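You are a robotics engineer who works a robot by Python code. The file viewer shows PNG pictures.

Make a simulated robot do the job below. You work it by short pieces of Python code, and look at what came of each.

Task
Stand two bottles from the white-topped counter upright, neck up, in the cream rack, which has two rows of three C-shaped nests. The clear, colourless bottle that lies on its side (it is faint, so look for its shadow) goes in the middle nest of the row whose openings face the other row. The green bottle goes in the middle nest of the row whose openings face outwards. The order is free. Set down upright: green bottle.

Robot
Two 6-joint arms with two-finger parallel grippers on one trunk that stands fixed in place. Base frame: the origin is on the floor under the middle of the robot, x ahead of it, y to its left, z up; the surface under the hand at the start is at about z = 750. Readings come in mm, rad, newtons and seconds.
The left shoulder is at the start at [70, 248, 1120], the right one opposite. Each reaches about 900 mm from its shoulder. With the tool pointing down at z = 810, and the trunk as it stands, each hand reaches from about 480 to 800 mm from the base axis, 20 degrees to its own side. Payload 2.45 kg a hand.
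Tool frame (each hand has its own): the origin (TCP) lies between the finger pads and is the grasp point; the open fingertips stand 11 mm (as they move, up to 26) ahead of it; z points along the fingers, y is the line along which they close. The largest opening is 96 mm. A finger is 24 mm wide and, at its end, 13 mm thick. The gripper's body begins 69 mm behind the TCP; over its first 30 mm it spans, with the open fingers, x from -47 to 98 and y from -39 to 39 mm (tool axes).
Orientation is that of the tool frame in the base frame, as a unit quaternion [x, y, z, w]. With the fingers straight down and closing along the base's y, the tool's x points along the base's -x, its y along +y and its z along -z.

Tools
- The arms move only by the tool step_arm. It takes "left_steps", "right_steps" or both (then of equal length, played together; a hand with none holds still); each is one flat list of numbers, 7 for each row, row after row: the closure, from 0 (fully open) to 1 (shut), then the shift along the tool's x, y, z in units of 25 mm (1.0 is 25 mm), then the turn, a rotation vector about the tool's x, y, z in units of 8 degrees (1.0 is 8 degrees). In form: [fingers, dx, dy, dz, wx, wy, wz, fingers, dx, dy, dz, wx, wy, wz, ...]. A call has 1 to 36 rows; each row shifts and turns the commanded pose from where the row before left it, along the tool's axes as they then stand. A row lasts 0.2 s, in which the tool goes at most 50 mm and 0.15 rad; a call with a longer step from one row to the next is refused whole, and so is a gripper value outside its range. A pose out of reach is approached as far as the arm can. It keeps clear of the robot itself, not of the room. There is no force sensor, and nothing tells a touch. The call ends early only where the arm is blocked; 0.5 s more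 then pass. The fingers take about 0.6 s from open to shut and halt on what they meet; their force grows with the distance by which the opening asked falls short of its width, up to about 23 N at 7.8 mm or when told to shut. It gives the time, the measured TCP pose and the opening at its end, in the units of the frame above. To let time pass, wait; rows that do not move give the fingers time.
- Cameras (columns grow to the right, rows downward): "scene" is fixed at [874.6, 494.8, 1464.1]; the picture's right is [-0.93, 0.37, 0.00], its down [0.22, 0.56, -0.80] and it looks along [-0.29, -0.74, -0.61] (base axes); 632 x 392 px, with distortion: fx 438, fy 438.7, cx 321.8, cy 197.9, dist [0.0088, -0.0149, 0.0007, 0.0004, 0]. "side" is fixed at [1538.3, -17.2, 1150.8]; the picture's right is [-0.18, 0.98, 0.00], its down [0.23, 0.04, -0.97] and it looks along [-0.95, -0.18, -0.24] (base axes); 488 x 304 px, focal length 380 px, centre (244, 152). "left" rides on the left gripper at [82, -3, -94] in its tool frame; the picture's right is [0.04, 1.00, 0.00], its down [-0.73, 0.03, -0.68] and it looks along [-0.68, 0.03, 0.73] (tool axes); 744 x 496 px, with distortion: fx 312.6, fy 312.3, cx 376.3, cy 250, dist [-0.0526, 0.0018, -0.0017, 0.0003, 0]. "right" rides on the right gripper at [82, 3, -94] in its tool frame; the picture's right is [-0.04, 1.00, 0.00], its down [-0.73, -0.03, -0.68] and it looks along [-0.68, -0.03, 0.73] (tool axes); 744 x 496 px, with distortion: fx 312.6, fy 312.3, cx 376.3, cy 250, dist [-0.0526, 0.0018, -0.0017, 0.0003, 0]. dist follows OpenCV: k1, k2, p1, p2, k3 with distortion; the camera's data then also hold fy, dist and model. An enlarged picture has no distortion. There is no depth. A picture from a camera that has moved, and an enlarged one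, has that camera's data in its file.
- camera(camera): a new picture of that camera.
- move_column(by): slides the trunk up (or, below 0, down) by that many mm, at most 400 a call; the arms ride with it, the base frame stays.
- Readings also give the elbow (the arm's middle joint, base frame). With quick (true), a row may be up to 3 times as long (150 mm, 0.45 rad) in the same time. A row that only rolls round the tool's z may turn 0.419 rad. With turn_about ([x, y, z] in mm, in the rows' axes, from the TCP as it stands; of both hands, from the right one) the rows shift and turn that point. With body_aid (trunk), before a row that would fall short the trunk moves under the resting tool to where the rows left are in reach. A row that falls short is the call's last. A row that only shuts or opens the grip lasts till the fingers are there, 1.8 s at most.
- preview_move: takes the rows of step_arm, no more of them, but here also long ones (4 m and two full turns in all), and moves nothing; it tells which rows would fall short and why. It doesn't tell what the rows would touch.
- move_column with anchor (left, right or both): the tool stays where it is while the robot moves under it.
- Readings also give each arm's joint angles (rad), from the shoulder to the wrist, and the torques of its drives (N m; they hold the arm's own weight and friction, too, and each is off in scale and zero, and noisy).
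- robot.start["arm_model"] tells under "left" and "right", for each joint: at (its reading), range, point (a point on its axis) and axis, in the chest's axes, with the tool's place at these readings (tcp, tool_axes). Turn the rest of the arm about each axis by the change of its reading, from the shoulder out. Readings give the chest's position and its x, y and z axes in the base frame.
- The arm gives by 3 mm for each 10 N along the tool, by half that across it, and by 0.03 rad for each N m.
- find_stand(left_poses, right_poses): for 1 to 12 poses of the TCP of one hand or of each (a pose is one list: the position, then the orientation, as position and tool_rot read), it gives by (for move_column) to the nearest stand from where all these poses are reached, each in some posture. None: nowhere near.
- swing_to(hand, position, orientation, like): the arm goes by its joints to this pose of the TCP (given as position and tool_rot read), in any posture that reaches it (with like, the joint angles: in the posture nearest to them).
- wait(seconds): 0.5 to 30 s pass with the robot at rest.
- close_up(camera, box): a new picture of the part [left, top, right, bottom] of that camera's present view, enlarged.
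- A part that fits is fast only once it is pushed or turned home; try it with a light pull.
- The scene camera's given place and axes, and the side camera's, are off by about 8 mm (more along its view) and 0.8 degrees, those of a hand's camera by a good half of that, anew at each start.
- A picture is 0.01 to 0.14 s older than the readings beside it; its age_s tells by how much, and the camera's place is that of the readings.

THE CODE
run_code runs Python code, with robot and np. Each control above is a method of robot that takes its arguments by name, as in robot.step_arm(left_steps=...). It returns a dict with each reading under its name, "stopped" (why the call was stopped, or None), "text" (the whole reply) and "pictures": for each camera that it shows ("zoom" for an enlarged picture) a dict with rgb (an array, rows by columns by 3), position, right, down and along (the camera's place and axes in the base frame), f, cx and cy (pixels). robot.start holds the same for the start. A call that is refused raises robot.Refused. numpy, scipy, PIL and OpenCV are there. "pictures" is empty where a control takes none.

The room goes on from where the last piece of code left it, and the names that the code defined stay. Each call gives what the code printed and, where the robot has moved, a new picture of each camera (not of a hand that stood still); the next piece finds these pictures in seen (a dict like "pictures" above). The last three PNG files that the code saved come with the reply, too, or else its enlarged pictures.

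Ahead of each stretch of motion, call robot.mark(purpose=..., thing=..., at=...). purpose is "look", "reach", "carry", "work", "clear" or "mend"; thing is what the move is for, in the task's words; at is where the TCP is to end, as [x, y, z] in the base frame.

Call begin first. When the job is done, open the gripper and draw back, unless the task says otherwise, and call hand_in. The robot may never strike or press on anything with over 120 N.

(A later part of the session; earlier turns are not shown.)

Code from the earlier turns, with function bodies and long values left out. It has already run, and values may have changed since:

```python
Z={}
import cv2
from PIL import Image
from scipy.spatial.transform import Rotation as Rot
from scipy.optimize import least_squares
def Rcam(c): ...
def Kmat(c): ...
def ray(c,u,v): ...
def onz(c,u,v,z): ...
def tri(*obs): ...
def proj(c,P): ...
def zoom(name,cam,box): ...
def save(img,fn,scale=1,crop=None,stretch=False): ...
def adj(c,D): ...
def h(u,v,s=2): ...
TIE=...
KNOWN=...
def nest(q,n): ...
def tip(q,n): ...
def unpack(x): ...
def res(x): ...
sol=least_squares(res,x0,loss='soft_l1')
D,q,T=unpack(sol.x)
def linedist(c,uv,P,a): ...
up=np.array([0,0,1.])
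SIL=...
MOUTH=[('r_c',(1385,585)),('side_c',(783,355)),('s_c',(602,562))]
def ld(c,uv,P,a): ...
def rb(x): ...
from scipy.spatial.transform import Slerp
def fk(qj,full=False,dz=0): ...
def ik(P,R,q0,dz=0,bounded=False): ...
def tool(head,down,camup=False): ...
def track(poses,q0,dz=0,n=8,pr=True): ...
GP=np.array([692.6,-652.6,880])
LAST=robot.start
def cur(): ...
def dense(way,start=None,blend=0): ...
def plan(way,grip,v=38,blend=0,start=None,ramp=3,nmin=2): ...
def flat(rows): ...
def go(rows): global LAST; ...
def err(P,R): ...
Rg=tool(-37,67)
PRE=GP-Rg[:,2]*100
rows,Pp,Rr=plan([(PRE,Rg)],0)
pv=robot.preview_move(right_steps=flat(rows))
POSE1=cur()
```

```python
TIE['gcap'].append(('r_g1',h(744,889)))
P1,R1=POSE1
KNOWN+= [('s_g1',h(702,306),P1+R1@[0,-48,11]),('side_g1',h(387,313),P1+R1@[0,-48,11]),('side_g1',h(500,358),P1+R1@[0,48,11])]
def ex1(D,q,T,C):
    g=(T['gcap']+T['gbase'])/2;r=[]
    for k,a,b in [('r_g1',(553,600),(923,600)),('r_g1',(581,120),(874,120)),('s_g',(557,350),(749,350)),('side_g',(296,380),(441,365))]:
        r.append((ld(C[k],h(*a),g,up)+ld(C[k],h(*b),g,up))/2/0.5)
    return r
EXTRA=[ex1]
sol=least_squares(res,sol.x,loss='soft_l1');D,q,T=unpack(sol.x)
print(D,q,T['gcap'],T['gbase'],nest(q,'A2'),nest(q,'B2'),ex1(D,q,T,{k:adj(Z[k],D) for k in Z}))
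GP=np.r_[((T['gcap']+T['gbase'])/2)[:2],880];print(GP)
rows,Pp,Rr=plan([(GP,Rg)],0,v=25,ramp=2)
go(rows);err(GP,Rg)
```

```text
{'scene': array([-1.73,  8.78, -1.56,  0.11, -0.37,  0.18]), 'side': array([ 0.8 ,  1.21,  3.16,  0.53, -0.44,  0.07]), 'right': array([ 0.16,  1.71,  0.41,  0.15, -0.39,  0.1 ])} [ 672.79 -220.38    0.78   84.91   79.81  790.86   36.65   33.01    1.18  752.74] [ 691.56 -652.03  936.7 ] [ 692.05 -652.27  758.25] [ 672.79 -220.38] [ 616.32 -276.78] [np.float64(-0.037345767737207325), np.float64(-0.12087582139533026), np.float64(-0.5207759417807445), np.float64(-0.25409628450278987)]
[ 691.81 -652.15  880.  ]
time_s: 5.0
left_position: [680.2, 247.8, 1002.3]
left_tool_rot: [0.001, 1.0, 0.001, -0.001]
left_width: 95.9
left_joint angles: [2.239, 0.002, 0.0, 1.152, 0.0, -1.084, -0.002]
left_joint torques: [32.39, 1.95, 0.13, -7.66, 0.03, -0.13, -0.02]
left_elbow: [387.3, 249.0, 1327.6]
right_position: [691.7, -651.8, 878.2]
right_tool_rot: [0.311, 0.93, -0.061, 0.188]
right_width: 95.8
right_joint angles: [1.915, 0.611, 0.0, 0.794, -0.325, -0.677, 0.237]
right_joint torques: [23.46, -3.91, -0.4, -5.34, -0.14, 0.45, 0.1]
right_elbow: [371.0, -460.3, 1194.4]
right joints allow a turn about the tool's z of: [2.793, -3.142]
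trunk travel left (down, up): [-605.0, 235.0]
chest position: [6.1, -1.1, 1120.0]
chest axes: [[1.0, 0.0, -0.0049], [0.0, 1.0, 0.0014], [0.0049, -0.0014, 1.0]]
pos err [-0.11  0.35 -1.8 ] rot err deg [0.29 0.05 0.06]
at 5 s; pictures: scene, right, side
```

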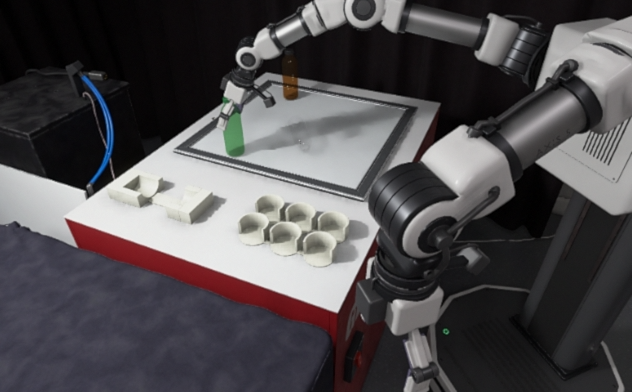

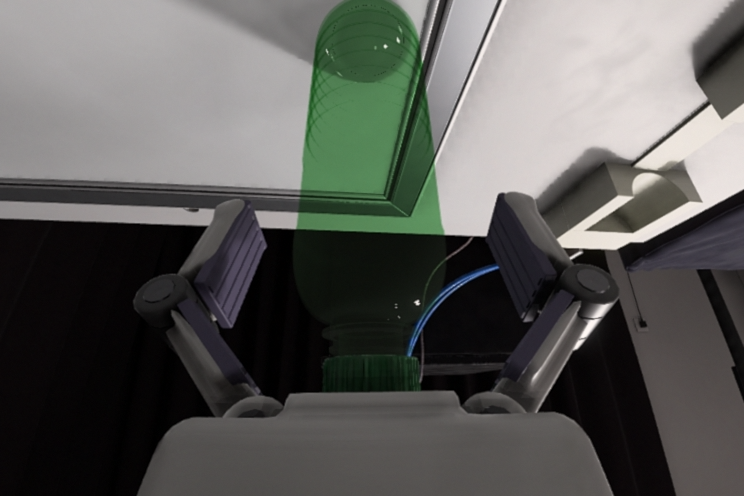

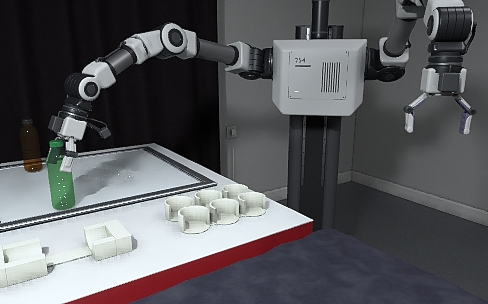

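```python
def grip(vals): return np.array([[g,0,0,0,0,0,0] for g in vals],float)
PREG=seen['right']
go(grip([0.2,0.36,0.45,0.52,0.52]))
POSEG=cur()
zoom('s_g2','scene',[185,70,305,170]);zoom('side_g2','side',[15,105,135,220])
```

```text
time_s: 6.9
left_position: [680.1, 247.8, 1002.3]
left_tool_rot: [0.001, 1.0, 0.0, 0.0]
left_width: 95.9
left_joint angles: [2.238, 0.0, 0.0, 1.148, 0.0, -1.084, 0.0]
left_joint torques: [32.38, 0.38, 0.8, -7.36, 0.06, -0.08, -0.01]
left_elbow: [385.1, 249.4, 1325.4]
right_position: [691.2, -651.8, 878.4]
right_tool_rot: [0.309, 0.93, -0.065, 0.19]
right_width: 52.0
right_joint angles: [1.916, 0.611, 0.0, 0.799, -0.337, -0.668, 0.244]
right_joint torques: [21.06, -4.72, -0.45, -4.84, 0.06, 0.24, -0.01]
right_elbow: [371.0, -460.3, 1194.4]
right joints allow a turn about the tool's z of: [2.793, -3.142]
trunk travel left (down, up): [-605.0, 235.0]
chest position: [5.6, -0.8, 1120.0]
chest axes: [[1.0, 0.0, -0.0044], [0.0001, 1.0, 0.0011], [0.0044, -0.0011, 1.0]]
at 7 s; pictures: scene, right, side, 028_zoom.png, 029_zoom.png
```

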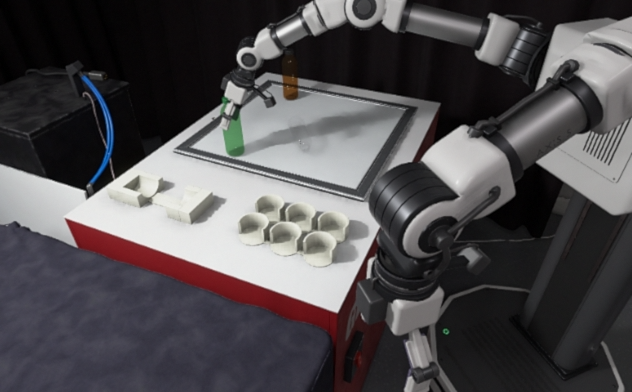

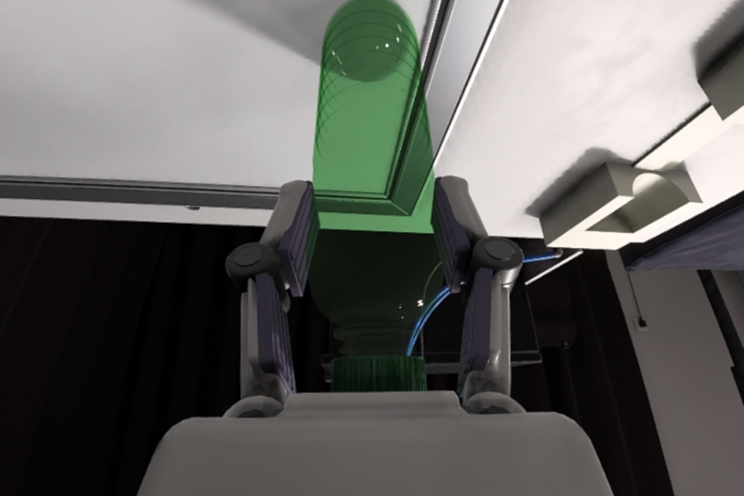

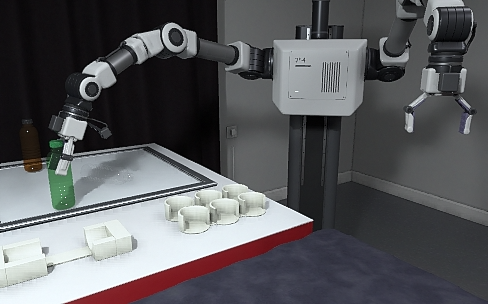

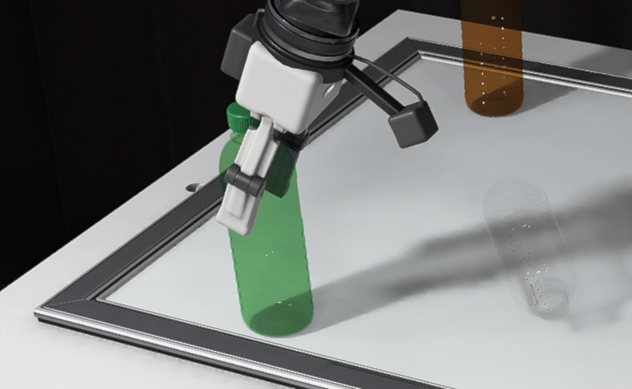

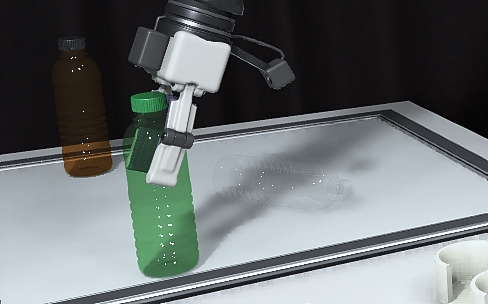

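```python
A2=nest(q,'A2');B2=nest(q,'B2')
Pg,Rgm=POSEG
Ra=Rot.from_euler('z',17,degrees=True).as_matrix()@Rgm
ZB=757.0;HG=Pg[2]-ZB
HOV=np.r_[A2,806+HG]
rows,Pp,Rr=plan([(Pg+[-3,8,80],Rgm),(np.r_[A2+[0,-12],Pg[2]+80],Ra),(HOV,Ra)],0.52,v=36,blend=50)
print(len(rows));print(np.c_[Pp[:,:2],Pp[:,2]-HG].round())
robot.mark(purpose='carry',thing='green bottle',at=[float(A2[0]),float(A2[1]),float(752.7+HG)])
go(rows);err(HOV,Ra)
```

```text
18
[[ 691. -652.  757.]
 [ 691. -651.  767.]
 [ 690. -649.  786.]
 [ 689. -645.  814.]
 [ 688. -629.  834.]
 [ 686. -598.  837.]
 [ 685. -564.  837.]
 [ 684. -530.  837.]
 [ 683. -496.  837.]
 [ 681. -462.  837.]
 [ 680. -428.  837.]
 [ 679. -394.  837.]
 [ 678. -360.  837.]
 [ 676. -326.  837.]
 [ 675. -292.  837.]
 [ 674. -258.  836.]
 [ 673. -234.  828.]
 [ 673. -224.  814.]
 [ 673. -220.  806.]]
time_s: 11.5
left_position: [680.5, 248.4, 1001.7]
left_tool_rot: [0.001, 1.0, 0.0, -0.001]
left_width: 95.9
left_joint angles: [2.238, 0.0, 0.0, 1.15, 0.0, -1.084, 0.0]
left_joint torques: [32.8, 1.08, 0.85, -7.69, 0.04, -0.05, -0.08]
left_elbow: [382.8, 247.3, 1325.8]
right_position: [674.7, -218.2, 926.3]
right_tool_rot: [0.171, 0.965, -0.036, 0.196]
right_width: 51.6
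right_joint angles: [2.285, -0.145, 0.0, 1.592, -0.274, -0.335, 0.723]
right_joint torques: [22.51, 2.37, -0.52, -4.31, -0.18, 0.44, 0.07]
right_elbow: [372.0, -194.7, 1337.1]
right joints allow a turn about the tool's z of: [2.269, -3.665]
trunk travel left (down, up): [-605.0, 235.0]
chest position: [5.4, 0.8, 1118.9]
chest axes: [[1.0, 0.0, -0.0048], [0.0, 1.0, -0.0002], [0.0048, 0.0002, 1.0]]
pos err [ 1.91  2.18 -1.1 ] rot err deg [ 0.11  0.14 -0.33]
at 12 s; pictures: scene, right, side
```

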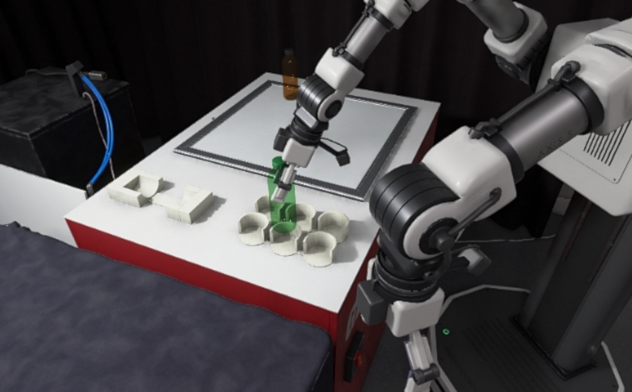

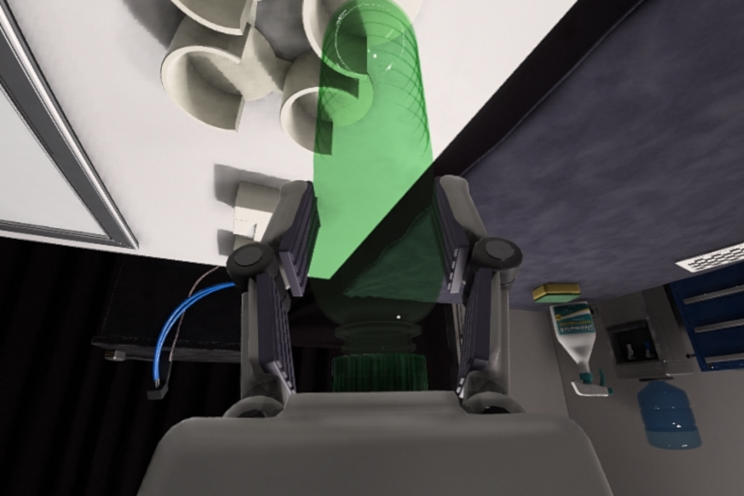

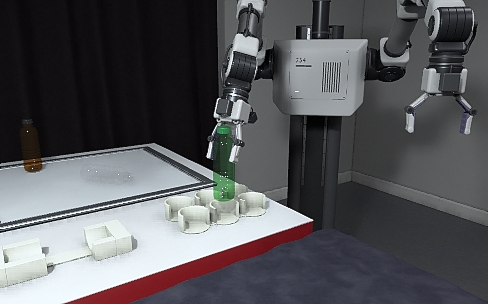

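```python
POSEH=cur()
zoom('s_h','scene',[230,165,345,265]);zoom('side_h','side',[170,140,280,232]);zoom('r_h','right',[170,0,470,170])
def circ(c,im,ctr,rad,col,n=36,ax=None):
    if ax is None: e1,e2=np.array([1.,0,0]),np.array([0,1.,0])
    else:
        e1=np.cross(ax,[0.3,0.5,0.1]);e1/=np.linalg.norm(e1);e2=np.cross(ax,e1)
    pts=[np.array(ctr)+rad*(e1*np.cos(t)+e2*np.sin(t)) for t in np.linspace(0,2*np.pi,n)]
    for p in proj(c,pts):
        if np.abs(p).max()<5000: cv2.circle(im,tuple((p*2+.5).round().astype(int)),2,col,-1)
inh=Rgm.T@(np.r_[GP[:2],ZB]-Pg);inax=Rgm.T@up
bot=POSEH[0]+POSEH[1]@inh;bax=POSEH[1]@inax;print(bot,bax)
for k in ['s_h','side_h','r_h']:
    c=adj(Z[k],D);im=cv2.resize(Z[k]['rgb'],None,fx=2,fy=2,interpolation=cv2.INTER_CUBIC).copy()
    for n in ['A1','A2','B1','B2']: circ(c,im,np.r_[nest(q,n),q[5]],q[6],(0,0,255))
    circ(c,im,bot+10*bax,28,(255,0,0),ax=bax);circ(c,im,bot+90*bax,28,(255,0,0),ax=bax)
    Image.fromarray(im).save(k+'.png')
```

```text
[ 675.08 -218.12  804.9 ] [ 0. -0.  1.]
at 12 s; pictures: s_h.png, side_h.png, r_h.png
```

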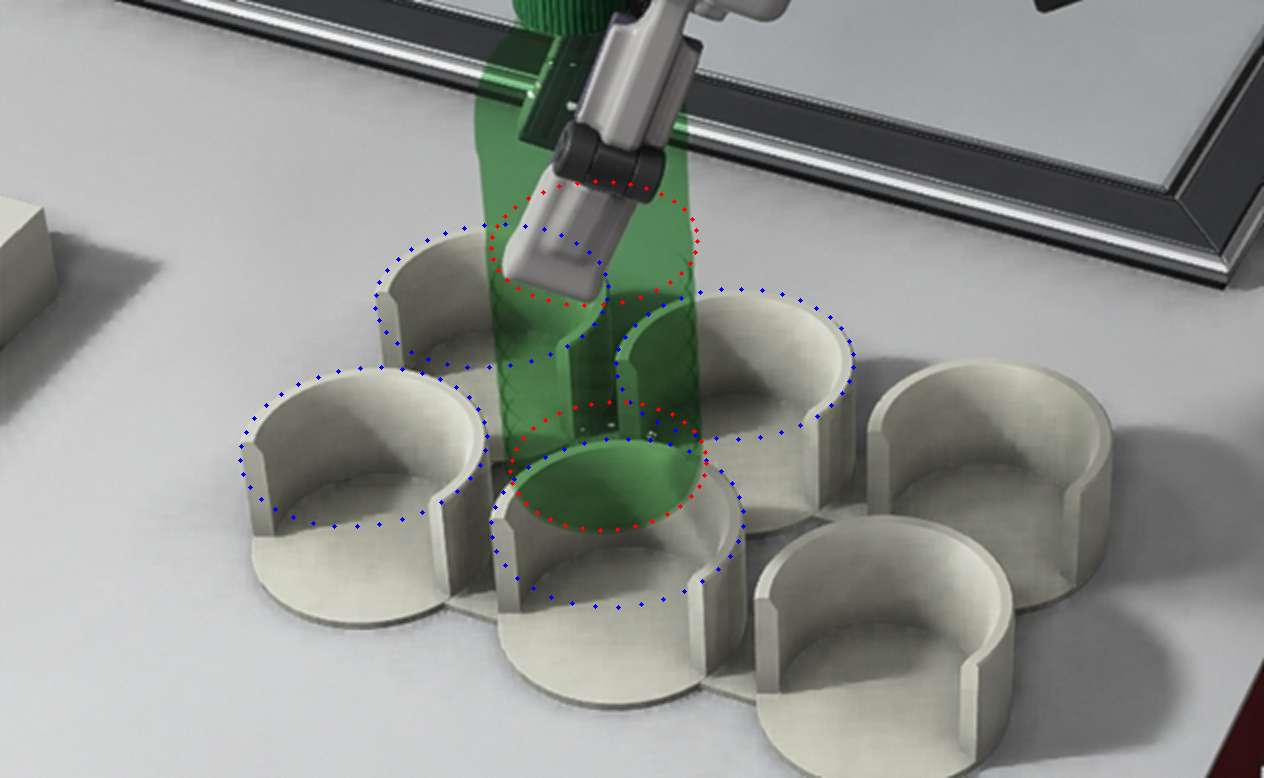

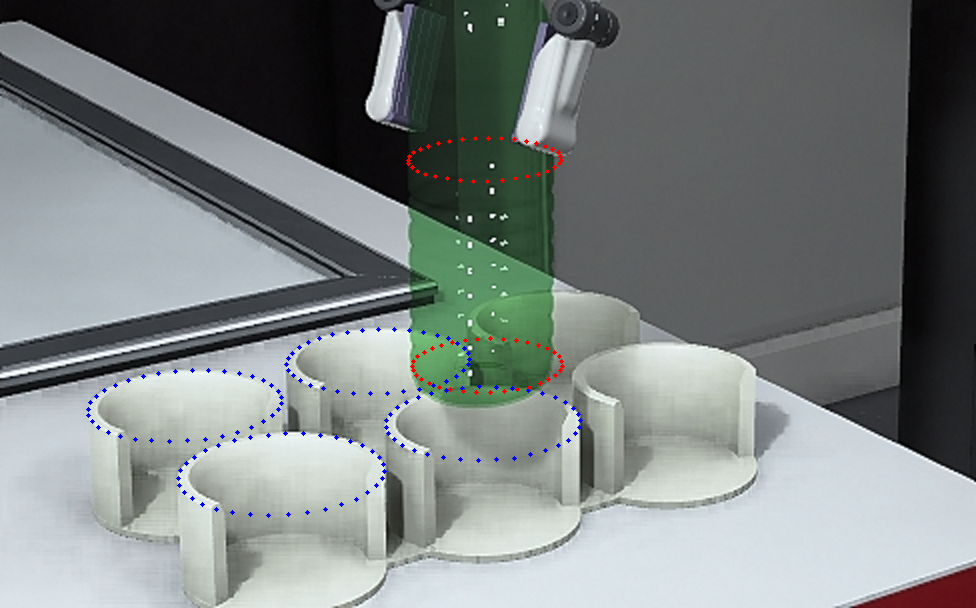

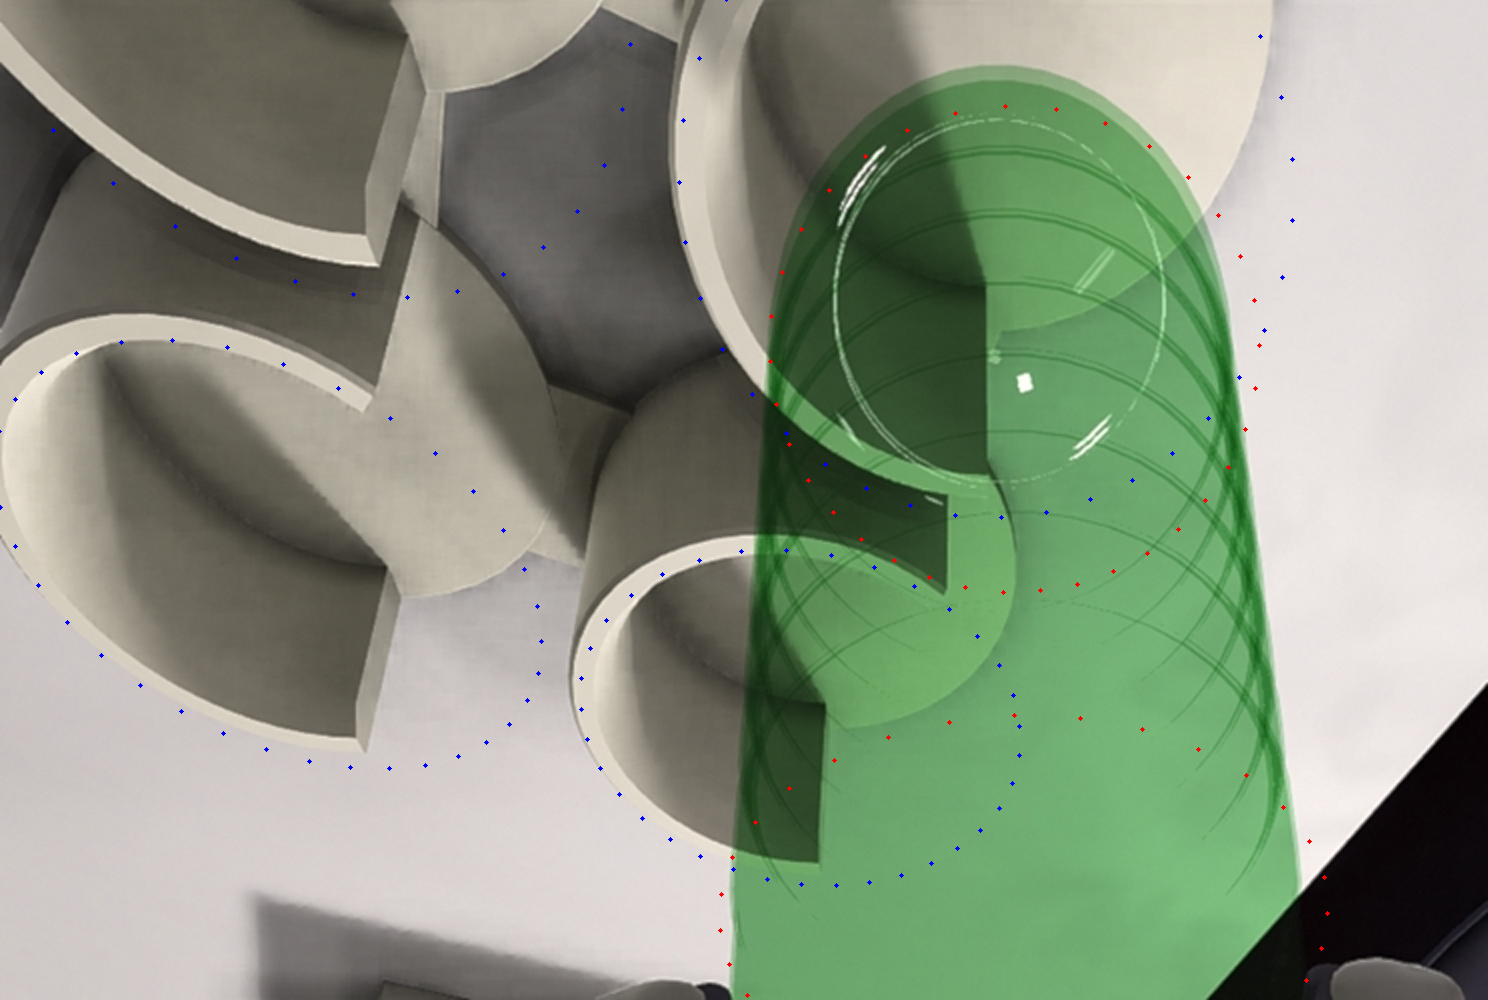

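```python
TIPS2=[('r_h','B2L',h(380,266)),('r_h','B1L',h(366,752)),('r_h','B1R',h(364,412)),('r_h','A1L',h(819,863))]
def ex2(D,q,T,C):
    r=[]
    for k,n,uv in TIPS2: r+=list((proj(C[k],tip(q,n))[0]-uv)/3.0)
    for n,p in [('A2',(669,150)),('A2',(760,395)),('A1',(572,675)),('A1',(740,534)),('B1',(140,314))]:
        r.append((np.linalg.norm(onz(C['r_h'],*h(*p),q[5])[:2]-nest(q,n))-q[6])/1.0)
    return r
EXTRA=[ex1,ex2]
sol=least_squares(res,sol.x,loss='soft_l1');D,q,T=unpack(sol.x);C={k:adj(Z[k],D) for k in Z}
print(D,q,T['gcap'],T['gbase'],T['ccorner'],nest(q,'A2'),nest(q,'B2'),np.array(ex2(D,q,T,C)))
PAIRS=[('s_h',(505,440),(702,440)),('s_h',(487,240),(693,240)),('s_h',(475,120),(689,120)),('side_h',(411,360),(553,360)),('side_h',(409,200),(555,200)),('r_h',(762,450),(1245,450)),('r_h',(731,900),(1301,900))]
def fa(x):
    P=np.r_[x[:2],805];a=np.r_[x[2:4],1];a/=np.linalg.norm(a)
    return [(ld(C[k],h(*u),P,a)+ld(C[k],h(*v),P,a))/2 for k,u,v in PAIRS]+list(x[2:4]*50)
s=least_squares(fa,[675,-218,0,0]);print(s.x,np.degrees(s.x[2:]),np.array(fa(s.x)))
print('offset of base from nest',s.x[:2]-nest(q,'A2'))
P=np.r_[s.x[:2],0]
print('ring height',linedist(C['r_h'],h(1000,300),P,up))
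```

```text
{'scene': array([-0.09, 11.28,  0.83, -0.02, -0.3 ,  0.27]), 'side': array([ 4.39,  1.5 ,  4.65,  0.51, -0.27,  0.06]), 'right': array([ 0.55,  1.51,  3.33,  0.18, -0.6 ,  0.18])} [ 672.2  -219.77    0.79   84.58   79.64  791.     36.48   32.8     1.18  752.82] [ 691.92 -651.01  937.13] [ 692.29 -651.22  758.71] [ -98.12 -735.9   750.7 ] [ 672.2  -219.77] [ 615.95 -276.16] [-0.29  1.16  0.2   0.81  1.9  -2.12  0.51  2.23 -0.11 -0.01 -0.29  0.12  0.28]
[ 675.24 -218.86    0.      0.01] [0.28 0.31] [-0.16  0.03  0.1   0.23 -0.18 -0.05  0.1   0.24  0.27]
offset of base from nest [3.04 0.91]
ring height (-0.0, 801.7)
at 12 s; pictures: none, as the robot has not moved
```

```python
def frontz(c,uv,xy,rad):
    o,d=ray(c,*uv);t=(np.linalg.norm(np.array(xy)-o[:2])-rad)/np.linalg.norm(d[:2]);return o[2]+t*d[2]
print(frontz(C['side_h'],h(487,407),s.x[:2],23),frontz(C['side_g'],h(388,578),T['gbase'][:2],23),frontz(C['s_h'],h(605,531),s.x[:2],24),frontz(C['s_g'],h(683,650),T['gbase'][:2],24))
A2=nest(q,'A2');B2=nest(q,'B2')
Ph,Rh=POSEH
off=s.x[:2]-A2
PL=np.r_[Ph[:2]-off,752.8+HG-0.3]
rows,Pp,Rr=plan([(np.r_[PL[:2],Ph[2]-12],Rh),(PL,Rh)],0.52,v=14,blend=6,ramp=2);print(len(rows))
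go(rows);err(PL,Rh)
zoom('s_p','scene',[230,165,345,265]);zoom('side_p','side',[170,140,280,232]);
```

```text
807.2693901657722 758.1632644146746 809.9433971937456 759.1772526086704
6
time_s: 13.0
left_position: [680.5, 248.3, 1001.7]
left_tool_rot: [0.001, 1.0, 0.0, -0.001]
left_width: 95.9
left_joint angles: [2.239, 0.0, 0.0, 1.15, 0.0, -1.084, 0.0]
left_joint torques: [32.64, 1.2, 0.29, -7.68, 0.05, -0.12, -0.06]
left_elbow: [382.8, 247.3, 1325.8]
right_position: [672.7, -222.3, 875.6]
right_tool_rot: [0.171, 0.965, -0.036, 0.196]
right_width: 51.6
right_joint angles: [2.183, -0.138, 0.0, 1.592, -0.44, -0.248, 0.888]
right_joint torques: [23.69, 2.61, -0.45, -3.64, 0.0, 0.27, -0.05]
right_elbow: [392.5, -198.2, 1309.2]
right joints allow a turn about the tool's z of: [2.094, -3.84]
trunk travel left (down, up): [-605.0, 235.0]
chest position: [5.5, 0.7, 1118.9]
chest axes: [[1.0, 0.0, -0.0049], [0.0, 1.0, -0.0002], [0.0049, 0.0002, 1.0]]
pos err [ 1.04 -3.19  1.7 ] rot err deg [0. 0. 0.]
at 13 s; pictures: scene, right, side, 037_zoom.png, 038_zoom.png
```

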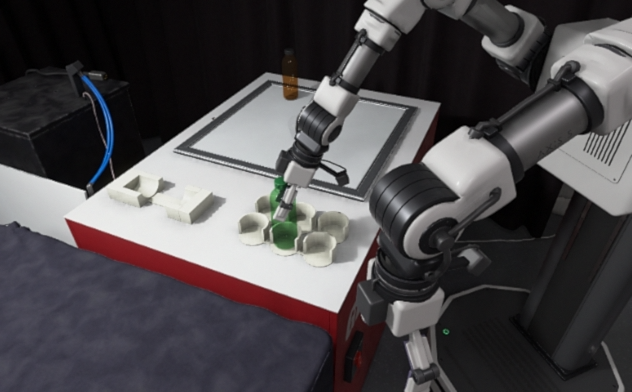

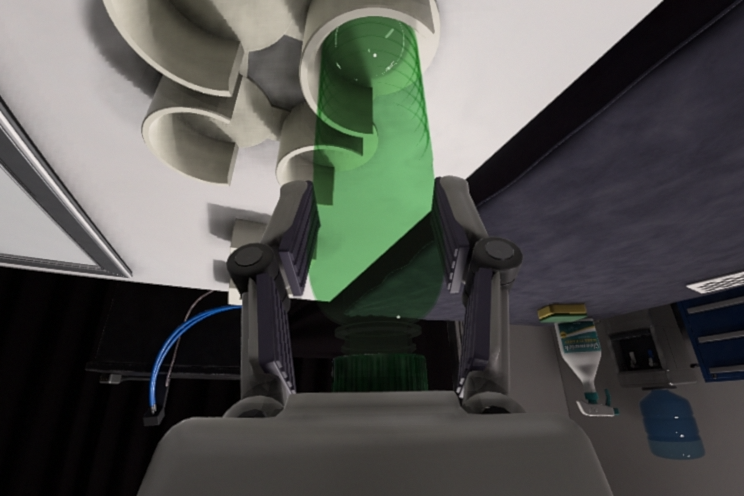

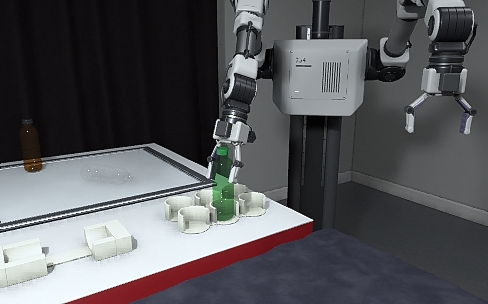

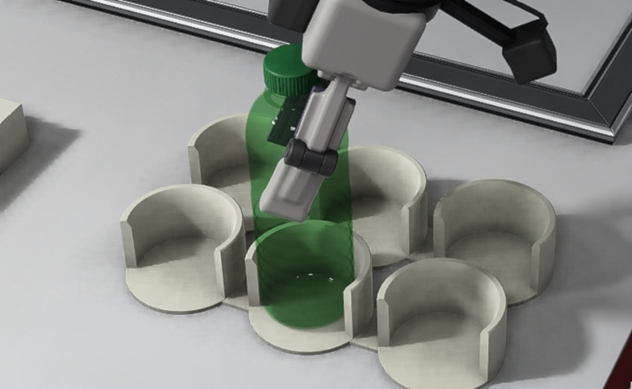

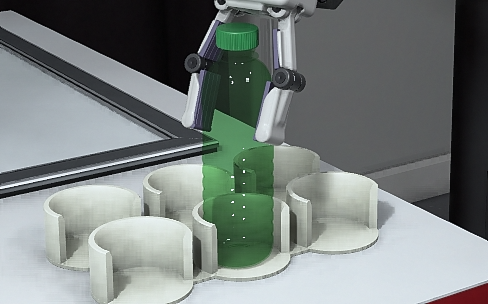

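```python
zoom('side_p2','side',[195,185,255,232]);zoom('s_p2','scene',[255,212,320,262]);zoom('r_p2','right',[280,0,460,140])
for k in ['side_p2','s_p2','r_p2']:
    c=adj(Z[k],D);im=cv2.resize(Z[k]['rgb'],None,fx=2,fy=2,interpolation=cv2.INTER_CUBIC).copy()
    circ(c,im,np.r_[A2,q[5]],q[6],(0,0,255));circ(c,im,np.r_[A2,q[9]],q[6],(0,0,255))
    Image.fromarray(im).save(k+'.png')
```

```text
at 13 s; pictures: side_p2.png, s_p2.png, r_p2.png
```

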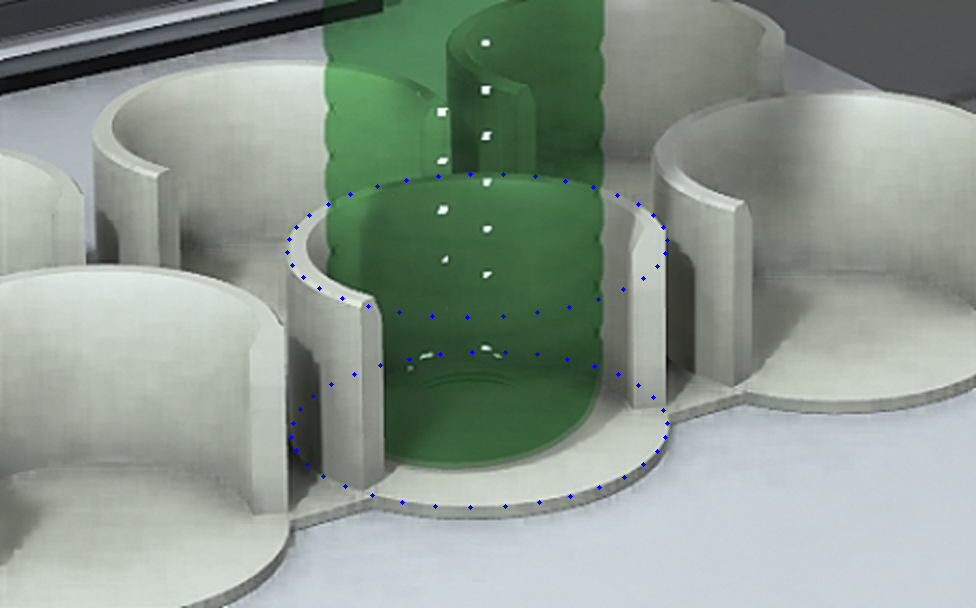

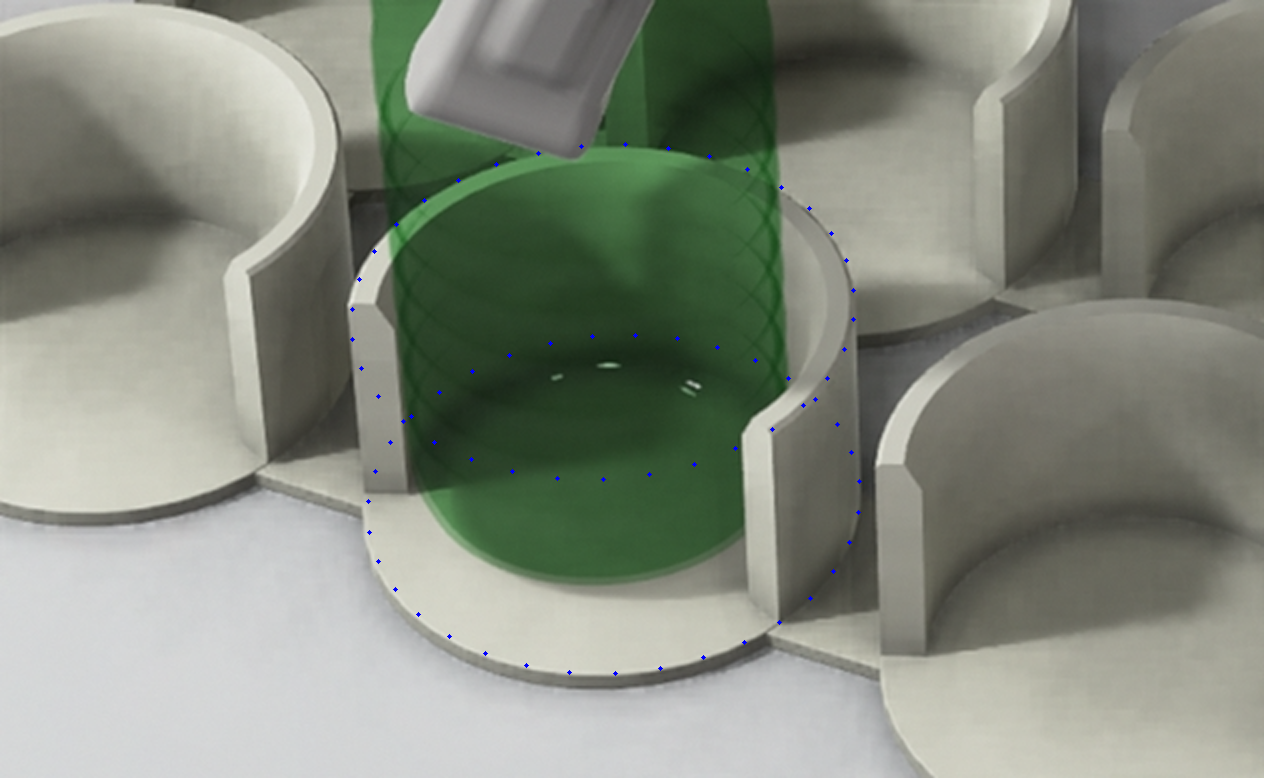

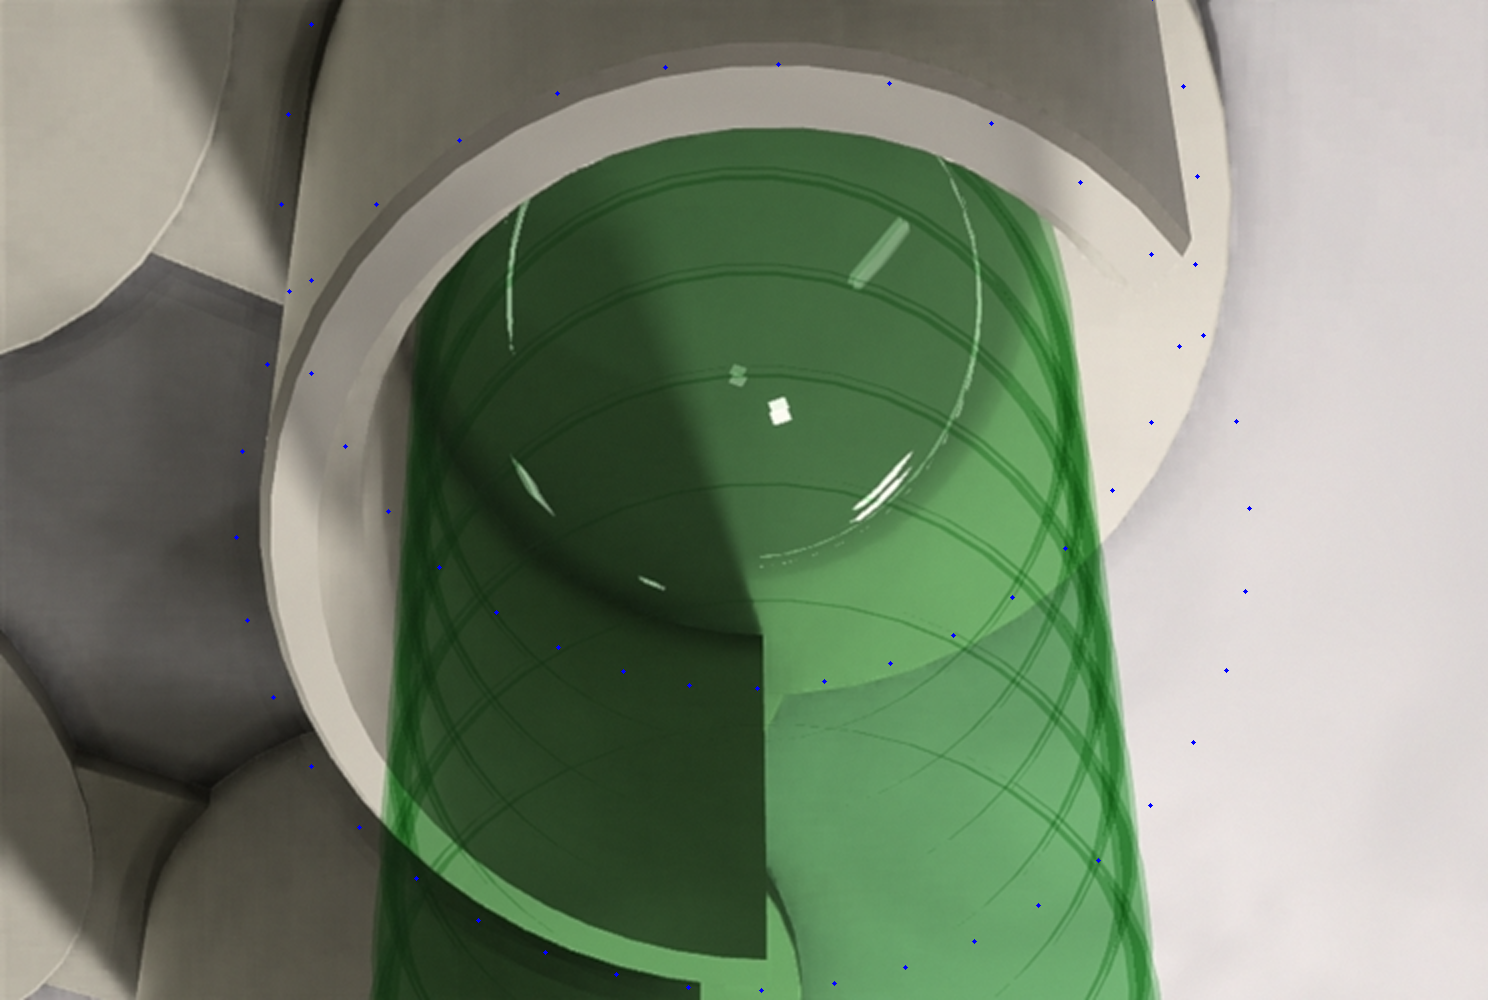

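```python
C={k:adj(Z[k],D) for k in Z}
PA=[('s_p2',(383,130),(775,130)),('side_p2',(327,130),(603,130))]
s2=least_squares(lambda x:[(ld(C[k],h(*u),np.r_[x,0],up)+ld(C[k],h(*v),np.r_[x,0],up))/2 for k,u,v in PA],[673,-222]);print(s2.x,s2.x-A2)
print(frontz(C['side_p2'],h(462,469),s2.x,23),frontz(C['s_p2'],h(595,584),s2.x,24))
# panel height from the first picture: clear bottle's axis less its radius
print('floor',frontz(C['side_p2'],h(475,508),A2,q[6]),frontz(C['s_p2'],h(600,675),A2,q[6]))
s3=least_squares(rb,[500,-555,785,1.4,28]);print(s3.x,s3.x[2]-s3.x[4])
```

```text
[ 673.6  -221.56] [ 1.4  -1.79]
754.9148525721973 757.4550729028612
floor 752.6806009837321 752.5715397240441
[ 501.49 -551.52  785.59    1.41   27.43] 758.1626842970275
at 13 s; pictures: none, as the robot has not moved
```

```python
P,R=cur()
d=R.T@np.array([-0.5,1.0,-3.0])/25
rows=np.array([[0.52,*(d*0.6),0,0,0],[0.52,*(d*0.4),0,0,0],[0.52,0,0,0,0,0,0]])
go(rows)
P,R=cur()
robot.mark(purpose='clear',thing='green bottle',at=[float(x) for x in P-R[:,2]*100])
go(grip([0.42,0.28,0.1]))
CM=s3.x[:3].copy();CA=np.array([np.cos(s3.x[3]),np.sin(s3.x[3]),0]);HC=np.degrees(s3.x[3])
CP=CM-CA*72+[0,0,4];Rc=tool(HC+180,62);PREC=CP-Rc[:,2]*95
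P,R=cur();UP=P-R[:,2]*115
Rm=Slerp([0,1],Rot.from_matrix([R,Rc]))(0.45).as_matrix()
MID=UP+(PREC-UP)*0.45;MID[2]=970
rows,Pp,Rr=plan([(UP,R),(MID,Rm),(PREC,Rc)],[0.1,0,0,0,0],v=38,blend=35)
HULL=np.array([[x,y,z] for x in (-12,12) for y in (-61,-48,48,61) for z in (11,-30)]+[[x,y,-69] for x in (-47,0,50,98) for y in (-39,0,39)]+[[105,0,-94]])
def cleartop(Pp,Rr,xy,top):
    out=[]
    for p,r in zip(Pp,Rr):
        W=p+r.apply(HULL);rad=np.linalg.norm(W[:,:2]-xy,axis=1);br=np.where(W[:,2]>top-20,16,28)
        out.append(np.min(np.hypot(np.maximum(rad-br,0),np.maximum(W[:,2]-top,0))))
    return np.round(out)
print(len(rows),cleartop(Pp,Rr,s2.x,933),np.abs(np.linalg.norm(rows[:,4:],axis=1)).max())
print(robot.preview_move(right_steps=flat(rows))['text'])
```

```text
time_s: 13.8
left_position: [680.0, 248.3, 1002.1]
left_tool_rot: [0.001, 1.0, 0.0, 0.0]
left_width: 95.9
left_joint angles: [2.236, 0.0, 0.0, 1.148, 0.0, -1.084, 0.0]
left_joint torques: [32.25, 1.6, 0.04, -7.41, -0.01, -0.17, -0.04]
left_elbow: [387.2, 249.8, 1329.7]
right_position: [673.0, -220.6, 874.8]
right_tool_rot: [0.172, 0.964, -0.037, 0.198]
right_width: 51.6
right_joint angles: [2.18, -0.141, 0.0, 1.588, -0.449, -0.246, 0.899]
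right_joint torques: [19.86, 2.36, 0.0, -2.53, 0.13, 0.13, -0.02]
right_elbow: [393.4, -193.9, 1309.0]
right joints allow a turn about the tool's z of: [2.094, -3.84]
trunk travel left (down, up): [-605.0, 235.0]
chest position: [4.5, 1.8, 1120.6]
chest axes: [[1.0, -0.0001, -0.0039], [0.0001, 1.0, -0.0003], [0.0039, 0.0003, 1.0]]
time_s: 15.9
left_position: [680.4, 248.3, 1001.8]
left_tool_rot: [0.001, 1.0, 0.0, -0.001]
left_width: 95.9
left_joint angles: [2.238, 0.0, 0.0, 1.15, 0.0, -1.084, 0.0]
left_joint torques: [33.0, 1.7, 0.96, -7.23, 0.06, -0.03, -0.04]
left_elbow: [384.3, 249.3, 1327.4]
right_position: [672.5, -220.3, 872.7]
right_tool_rot: [0.171, 0.965, -0.036, 0.197]
right_width: 85.8
right_joint angles: [2.178, -0.141, 0.0, 1.588, -0.447, -0.246, 0.897]
right_joint torques: [22.59, 2.44, -0.21, -4.22, -0.04, 0.22, -0.02]
right_elbow: [393.0, -192.0, 1307.6]
right joints allow a turn about the tool's z of: [2.094, -3.84]
trunk travel left (down, up): [-605.0, 235.0]
chest position: [5.3, 0.1, 1118.9]
chest axes: [[1.0, 0.0, -0.0048], [0.0, 1.0, -0.0003], [0.0048, 0.0003, 1.0]]
17 [ 13.  20.  19.  32.  47.  44.  36.  40.  65.  99. 133. 142. 156. 177. 203. 217. 235. 242.] 0.8944911434246674
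every row is in reach
at 16 s; pictures: scene, right, side
```

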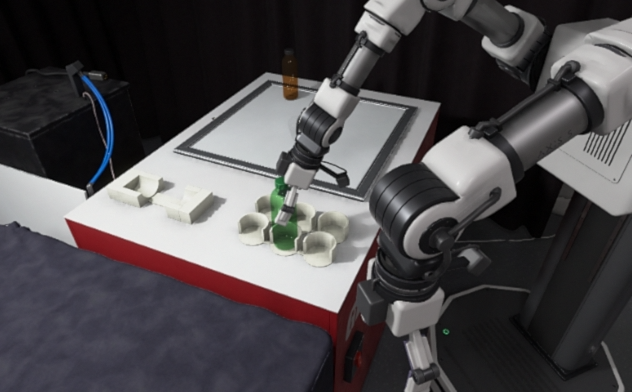

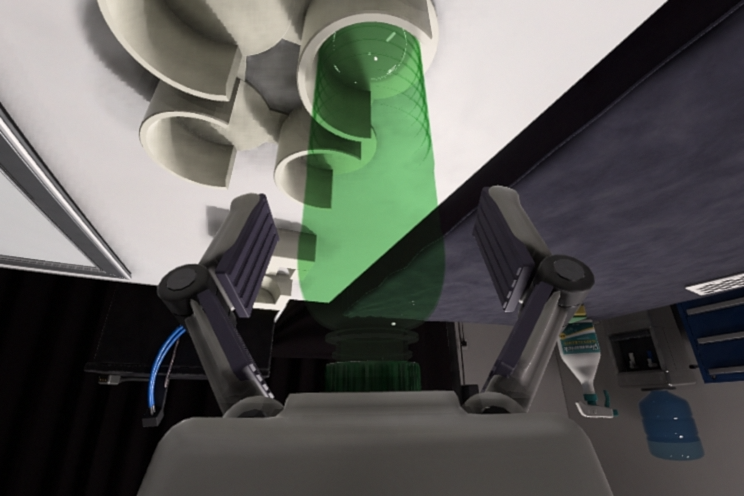

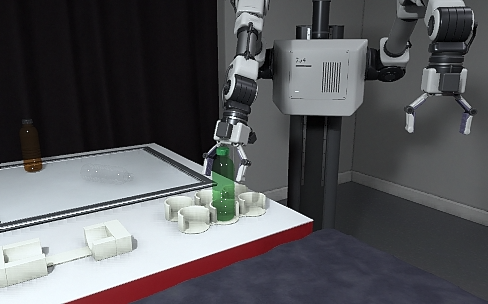

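```python
robot.mark(purpose='reach',thing='clear bottle',at=[float(x) for x in CP])
go(rows);err(PREC,Rc)
POSE2=cur()
```

```text
time_s: 20.5
left_position: [680.0, 246.8, 1001.8]
left_tool_rot: [0.001, 1.0, 0.001, -0.001]
left_width: 95.9
left_joint angles: [2.236, 0.0, 0.0, 1.147, 0.0, -1.086, 0.0]
left_joint torques: [33.0, 1.41, 0.81, -7.31, 0.04, -0.08, -0.07]
left_elbow: [387.6, 248.4, 1324.8]
right_position: [499.2, -576.3, 874.5]
right_tool_rot: [0.738, 0.629, -0.187, 0.156]
right_width: 96.3
right_joint angles: [2.318, 0.688, 0.0, 1.707, -1.412, -0.902, 2.323]
right_joint torques: [17.98, -8.23, -0.37, -2.74, -0.27, -0.37, -0.04]
right_elbow: [304.8, -487.4, 1294.2]
right joints allow a turn about the tool's z of: [0.698, -5.236]
trunk travel left (down, up): [-605.0, 235.0]
chest position: [4.8, -0.6, 1119.2]
chest axes: [[1.0, 0.0, -0.0043], [0.0, 1.0, 0.0011], [0.0043, -0.0012, 1.0]]
pos err [2.15 2.26 1.03] rot err deg [-0.15  0.31  0.13]
at 20 s; pictures: scene, right, side
```

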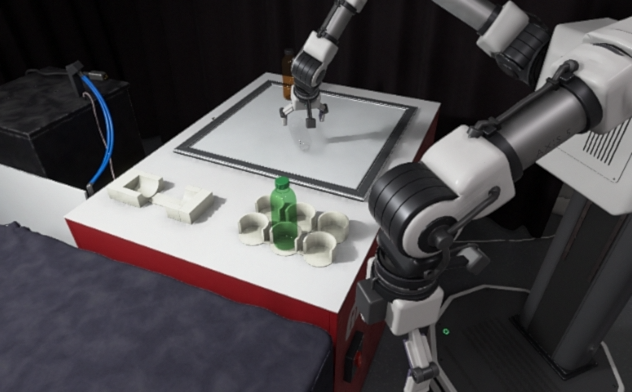

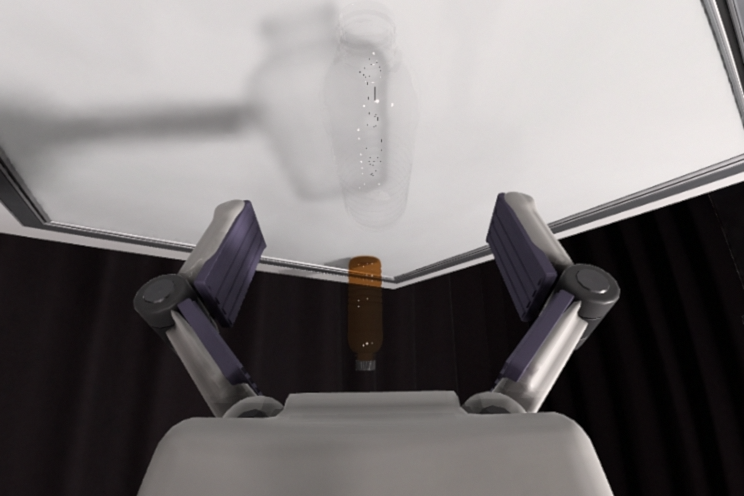

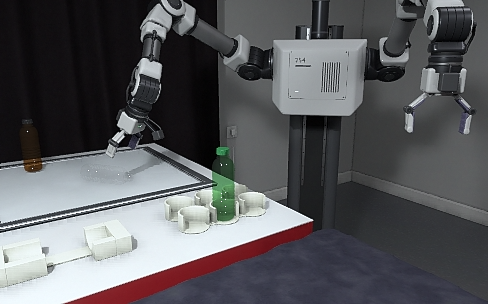

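```python
zoom('r_c2','right',[200,0,545,235])
c=adj(Z['r_c2'],D)
a=cv2.cvtColor(Z['r_c2']['rgb'],cv2.COLOR_RGB2GRAY).astype(float)
hp=cv2.GaussianBlur(a,(0,0),0.8)-cv2.GaussianBlur(a,(0,0),6)
im=cv2.cvtColor(cv2.resize(np.clip(128+hp*16,0,255).astype(np.uint8),None,fx=2,fy=2,interpolation=cv2.INTER_CUBIC),cv2.COLOR_GRAY2RGB)
for sd,rad in [(0,13),(-45,28),(-168,28)]: circ(c,im,CM+CA*sd,rad,(255,0,0),ax=CA)
Image.fromarray(im).save('r_c2.png')
```

```text
at 20 s; pictures: r_c2.png
```

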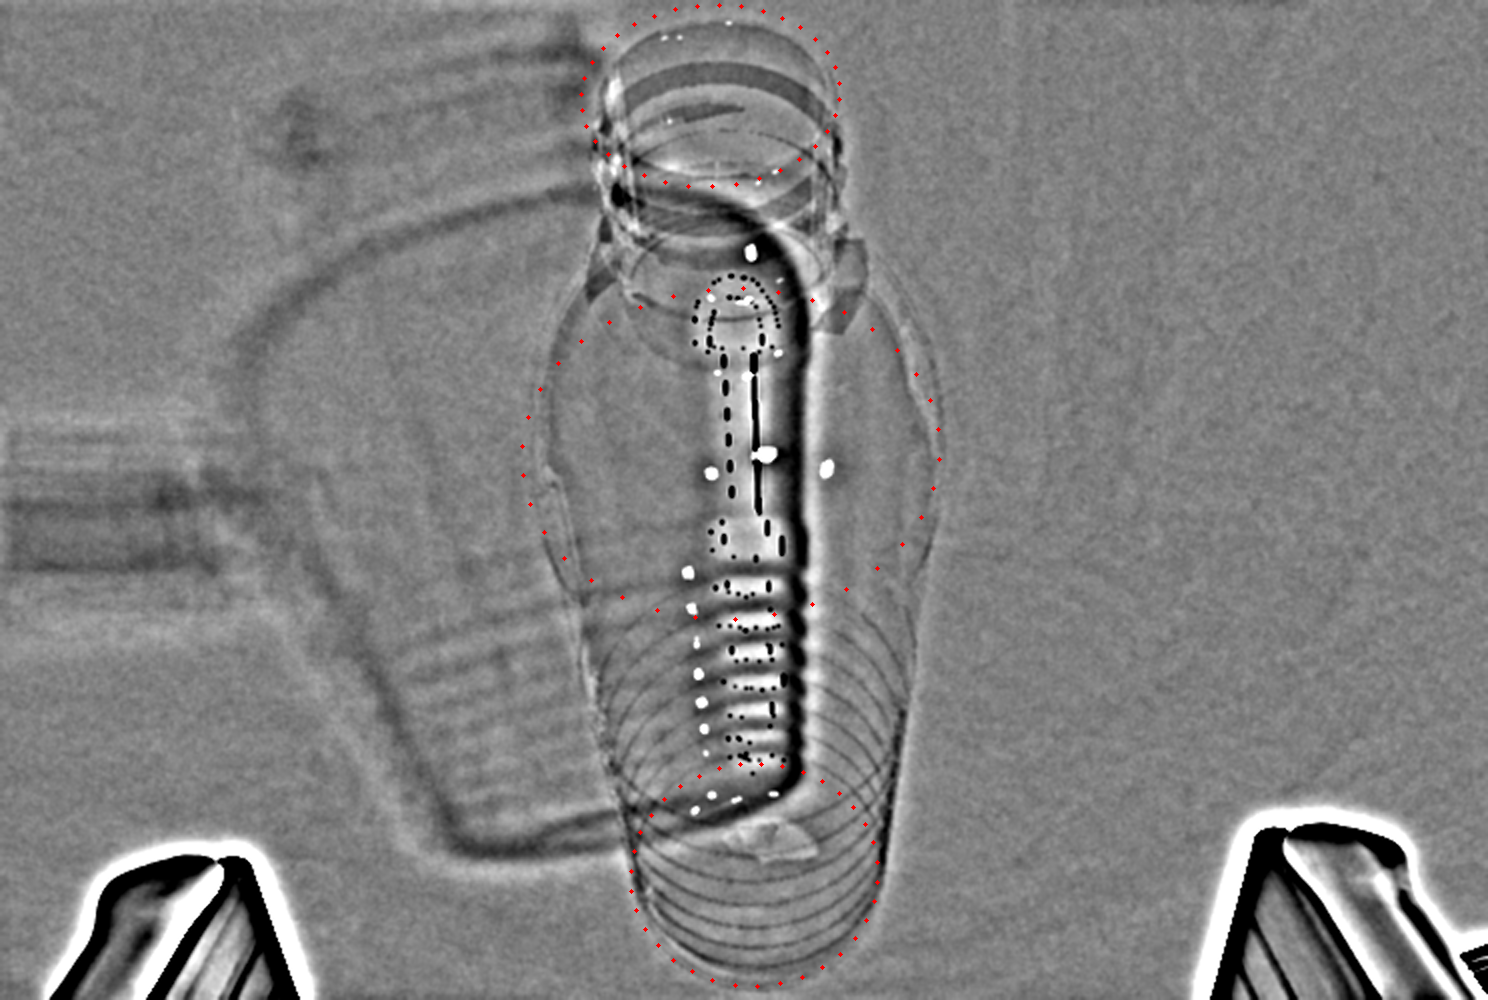

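```python
C={k:adj(Z[k],D) for k in Z}
SIL+=[('r_c2',p) for p in [(531,440),(944,440),(632,870),(884,870),(590,700),(908,690)]];MOUTH+=[('r_c2',(715,98))]
s3=least_squares(rb,s3.x);print(s3.x,np.degrees(s3.x[3]),rb(s3.x))
CM=s3.x[:3].copy();CA=np.array([np.cos(s3.x[3]),np.sin(s3.x[3]),0]);HC=np.degrees(s3.x[3])
CP=CM-CA*72+[0,0,3.5];Rc=tool(HC+180,62);print(CP)
rows,Pp,Rr=plan([(CP,Rc)],0,v=24,ramp=2)
go(rows);err(CP,Rc)
zoom('side_c3','side',[68,120,168,198]);
```

```text
[ 501.81 -551.69  785.52    1.41   27.45] 80.70932634523344 [ 0.88  0.69  0.25  0.75 -0.04 -0.55 -0.12 -0.96  0.2  -0.08  0.67  0.34 -0.78  0.32 -0.29 -1.11 -1.39  0.45 -0.4   1.18 -0.59  0.59  0.28  0.67
 -0.06  0.44  0.41 -1.85 -2.39  0.66  0.31 -0.41 -0.04  0.08]
[ 490.18 -622.74  789.02]
time_s: 22.1
left_position: [679.9, 246.8, 1001.9]
left_tool_rot: [0.001, 1.0, 0.0, -0.001]
left_width: 95.9
left_joint angles: [2.236, 0.002, 0.0, 1.148, 0.0, -1.084, -0.002]
left_joint torques: [32.87, 1.53, 0.57, -7.59, 0.07, -0.17, 0.01]
left_elbow: [382.5, 246.6, 1327.0]
right_position: [489.3, -625.1, 787.3]
right_tool_rot: [0.74, 0.629, -0.181, 0.156]
right_width: 96.3
right_joint angles: [2.094, 0.752, 0.0, 1.564, -1.487, -0.749, 2.334]
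right_joint torques: [17.88, -6.22, -0.27, -2.86, -0.3, -0.32, -0.03]
right_elbow: [324.6, -504.4, 1231.7]
right joints allow a turn about the tool's z of: [0.698, -5.236]
trunk travel left (down, up): [-605.0, 235.0]
chest position: [4.8, -0.9, 1119.2]
chest axes: [[1.0, 0.0, -0.0043], [0.0, 1.0, 0.0014], [0.0043, -0.0014, 1.0]]
pos err [-0.88 -2.36 -1.72] rot err deg [ 0.32 -0.24  0.07]
at 22 s; pictures: scene, right, side, 051_zoom.png
```

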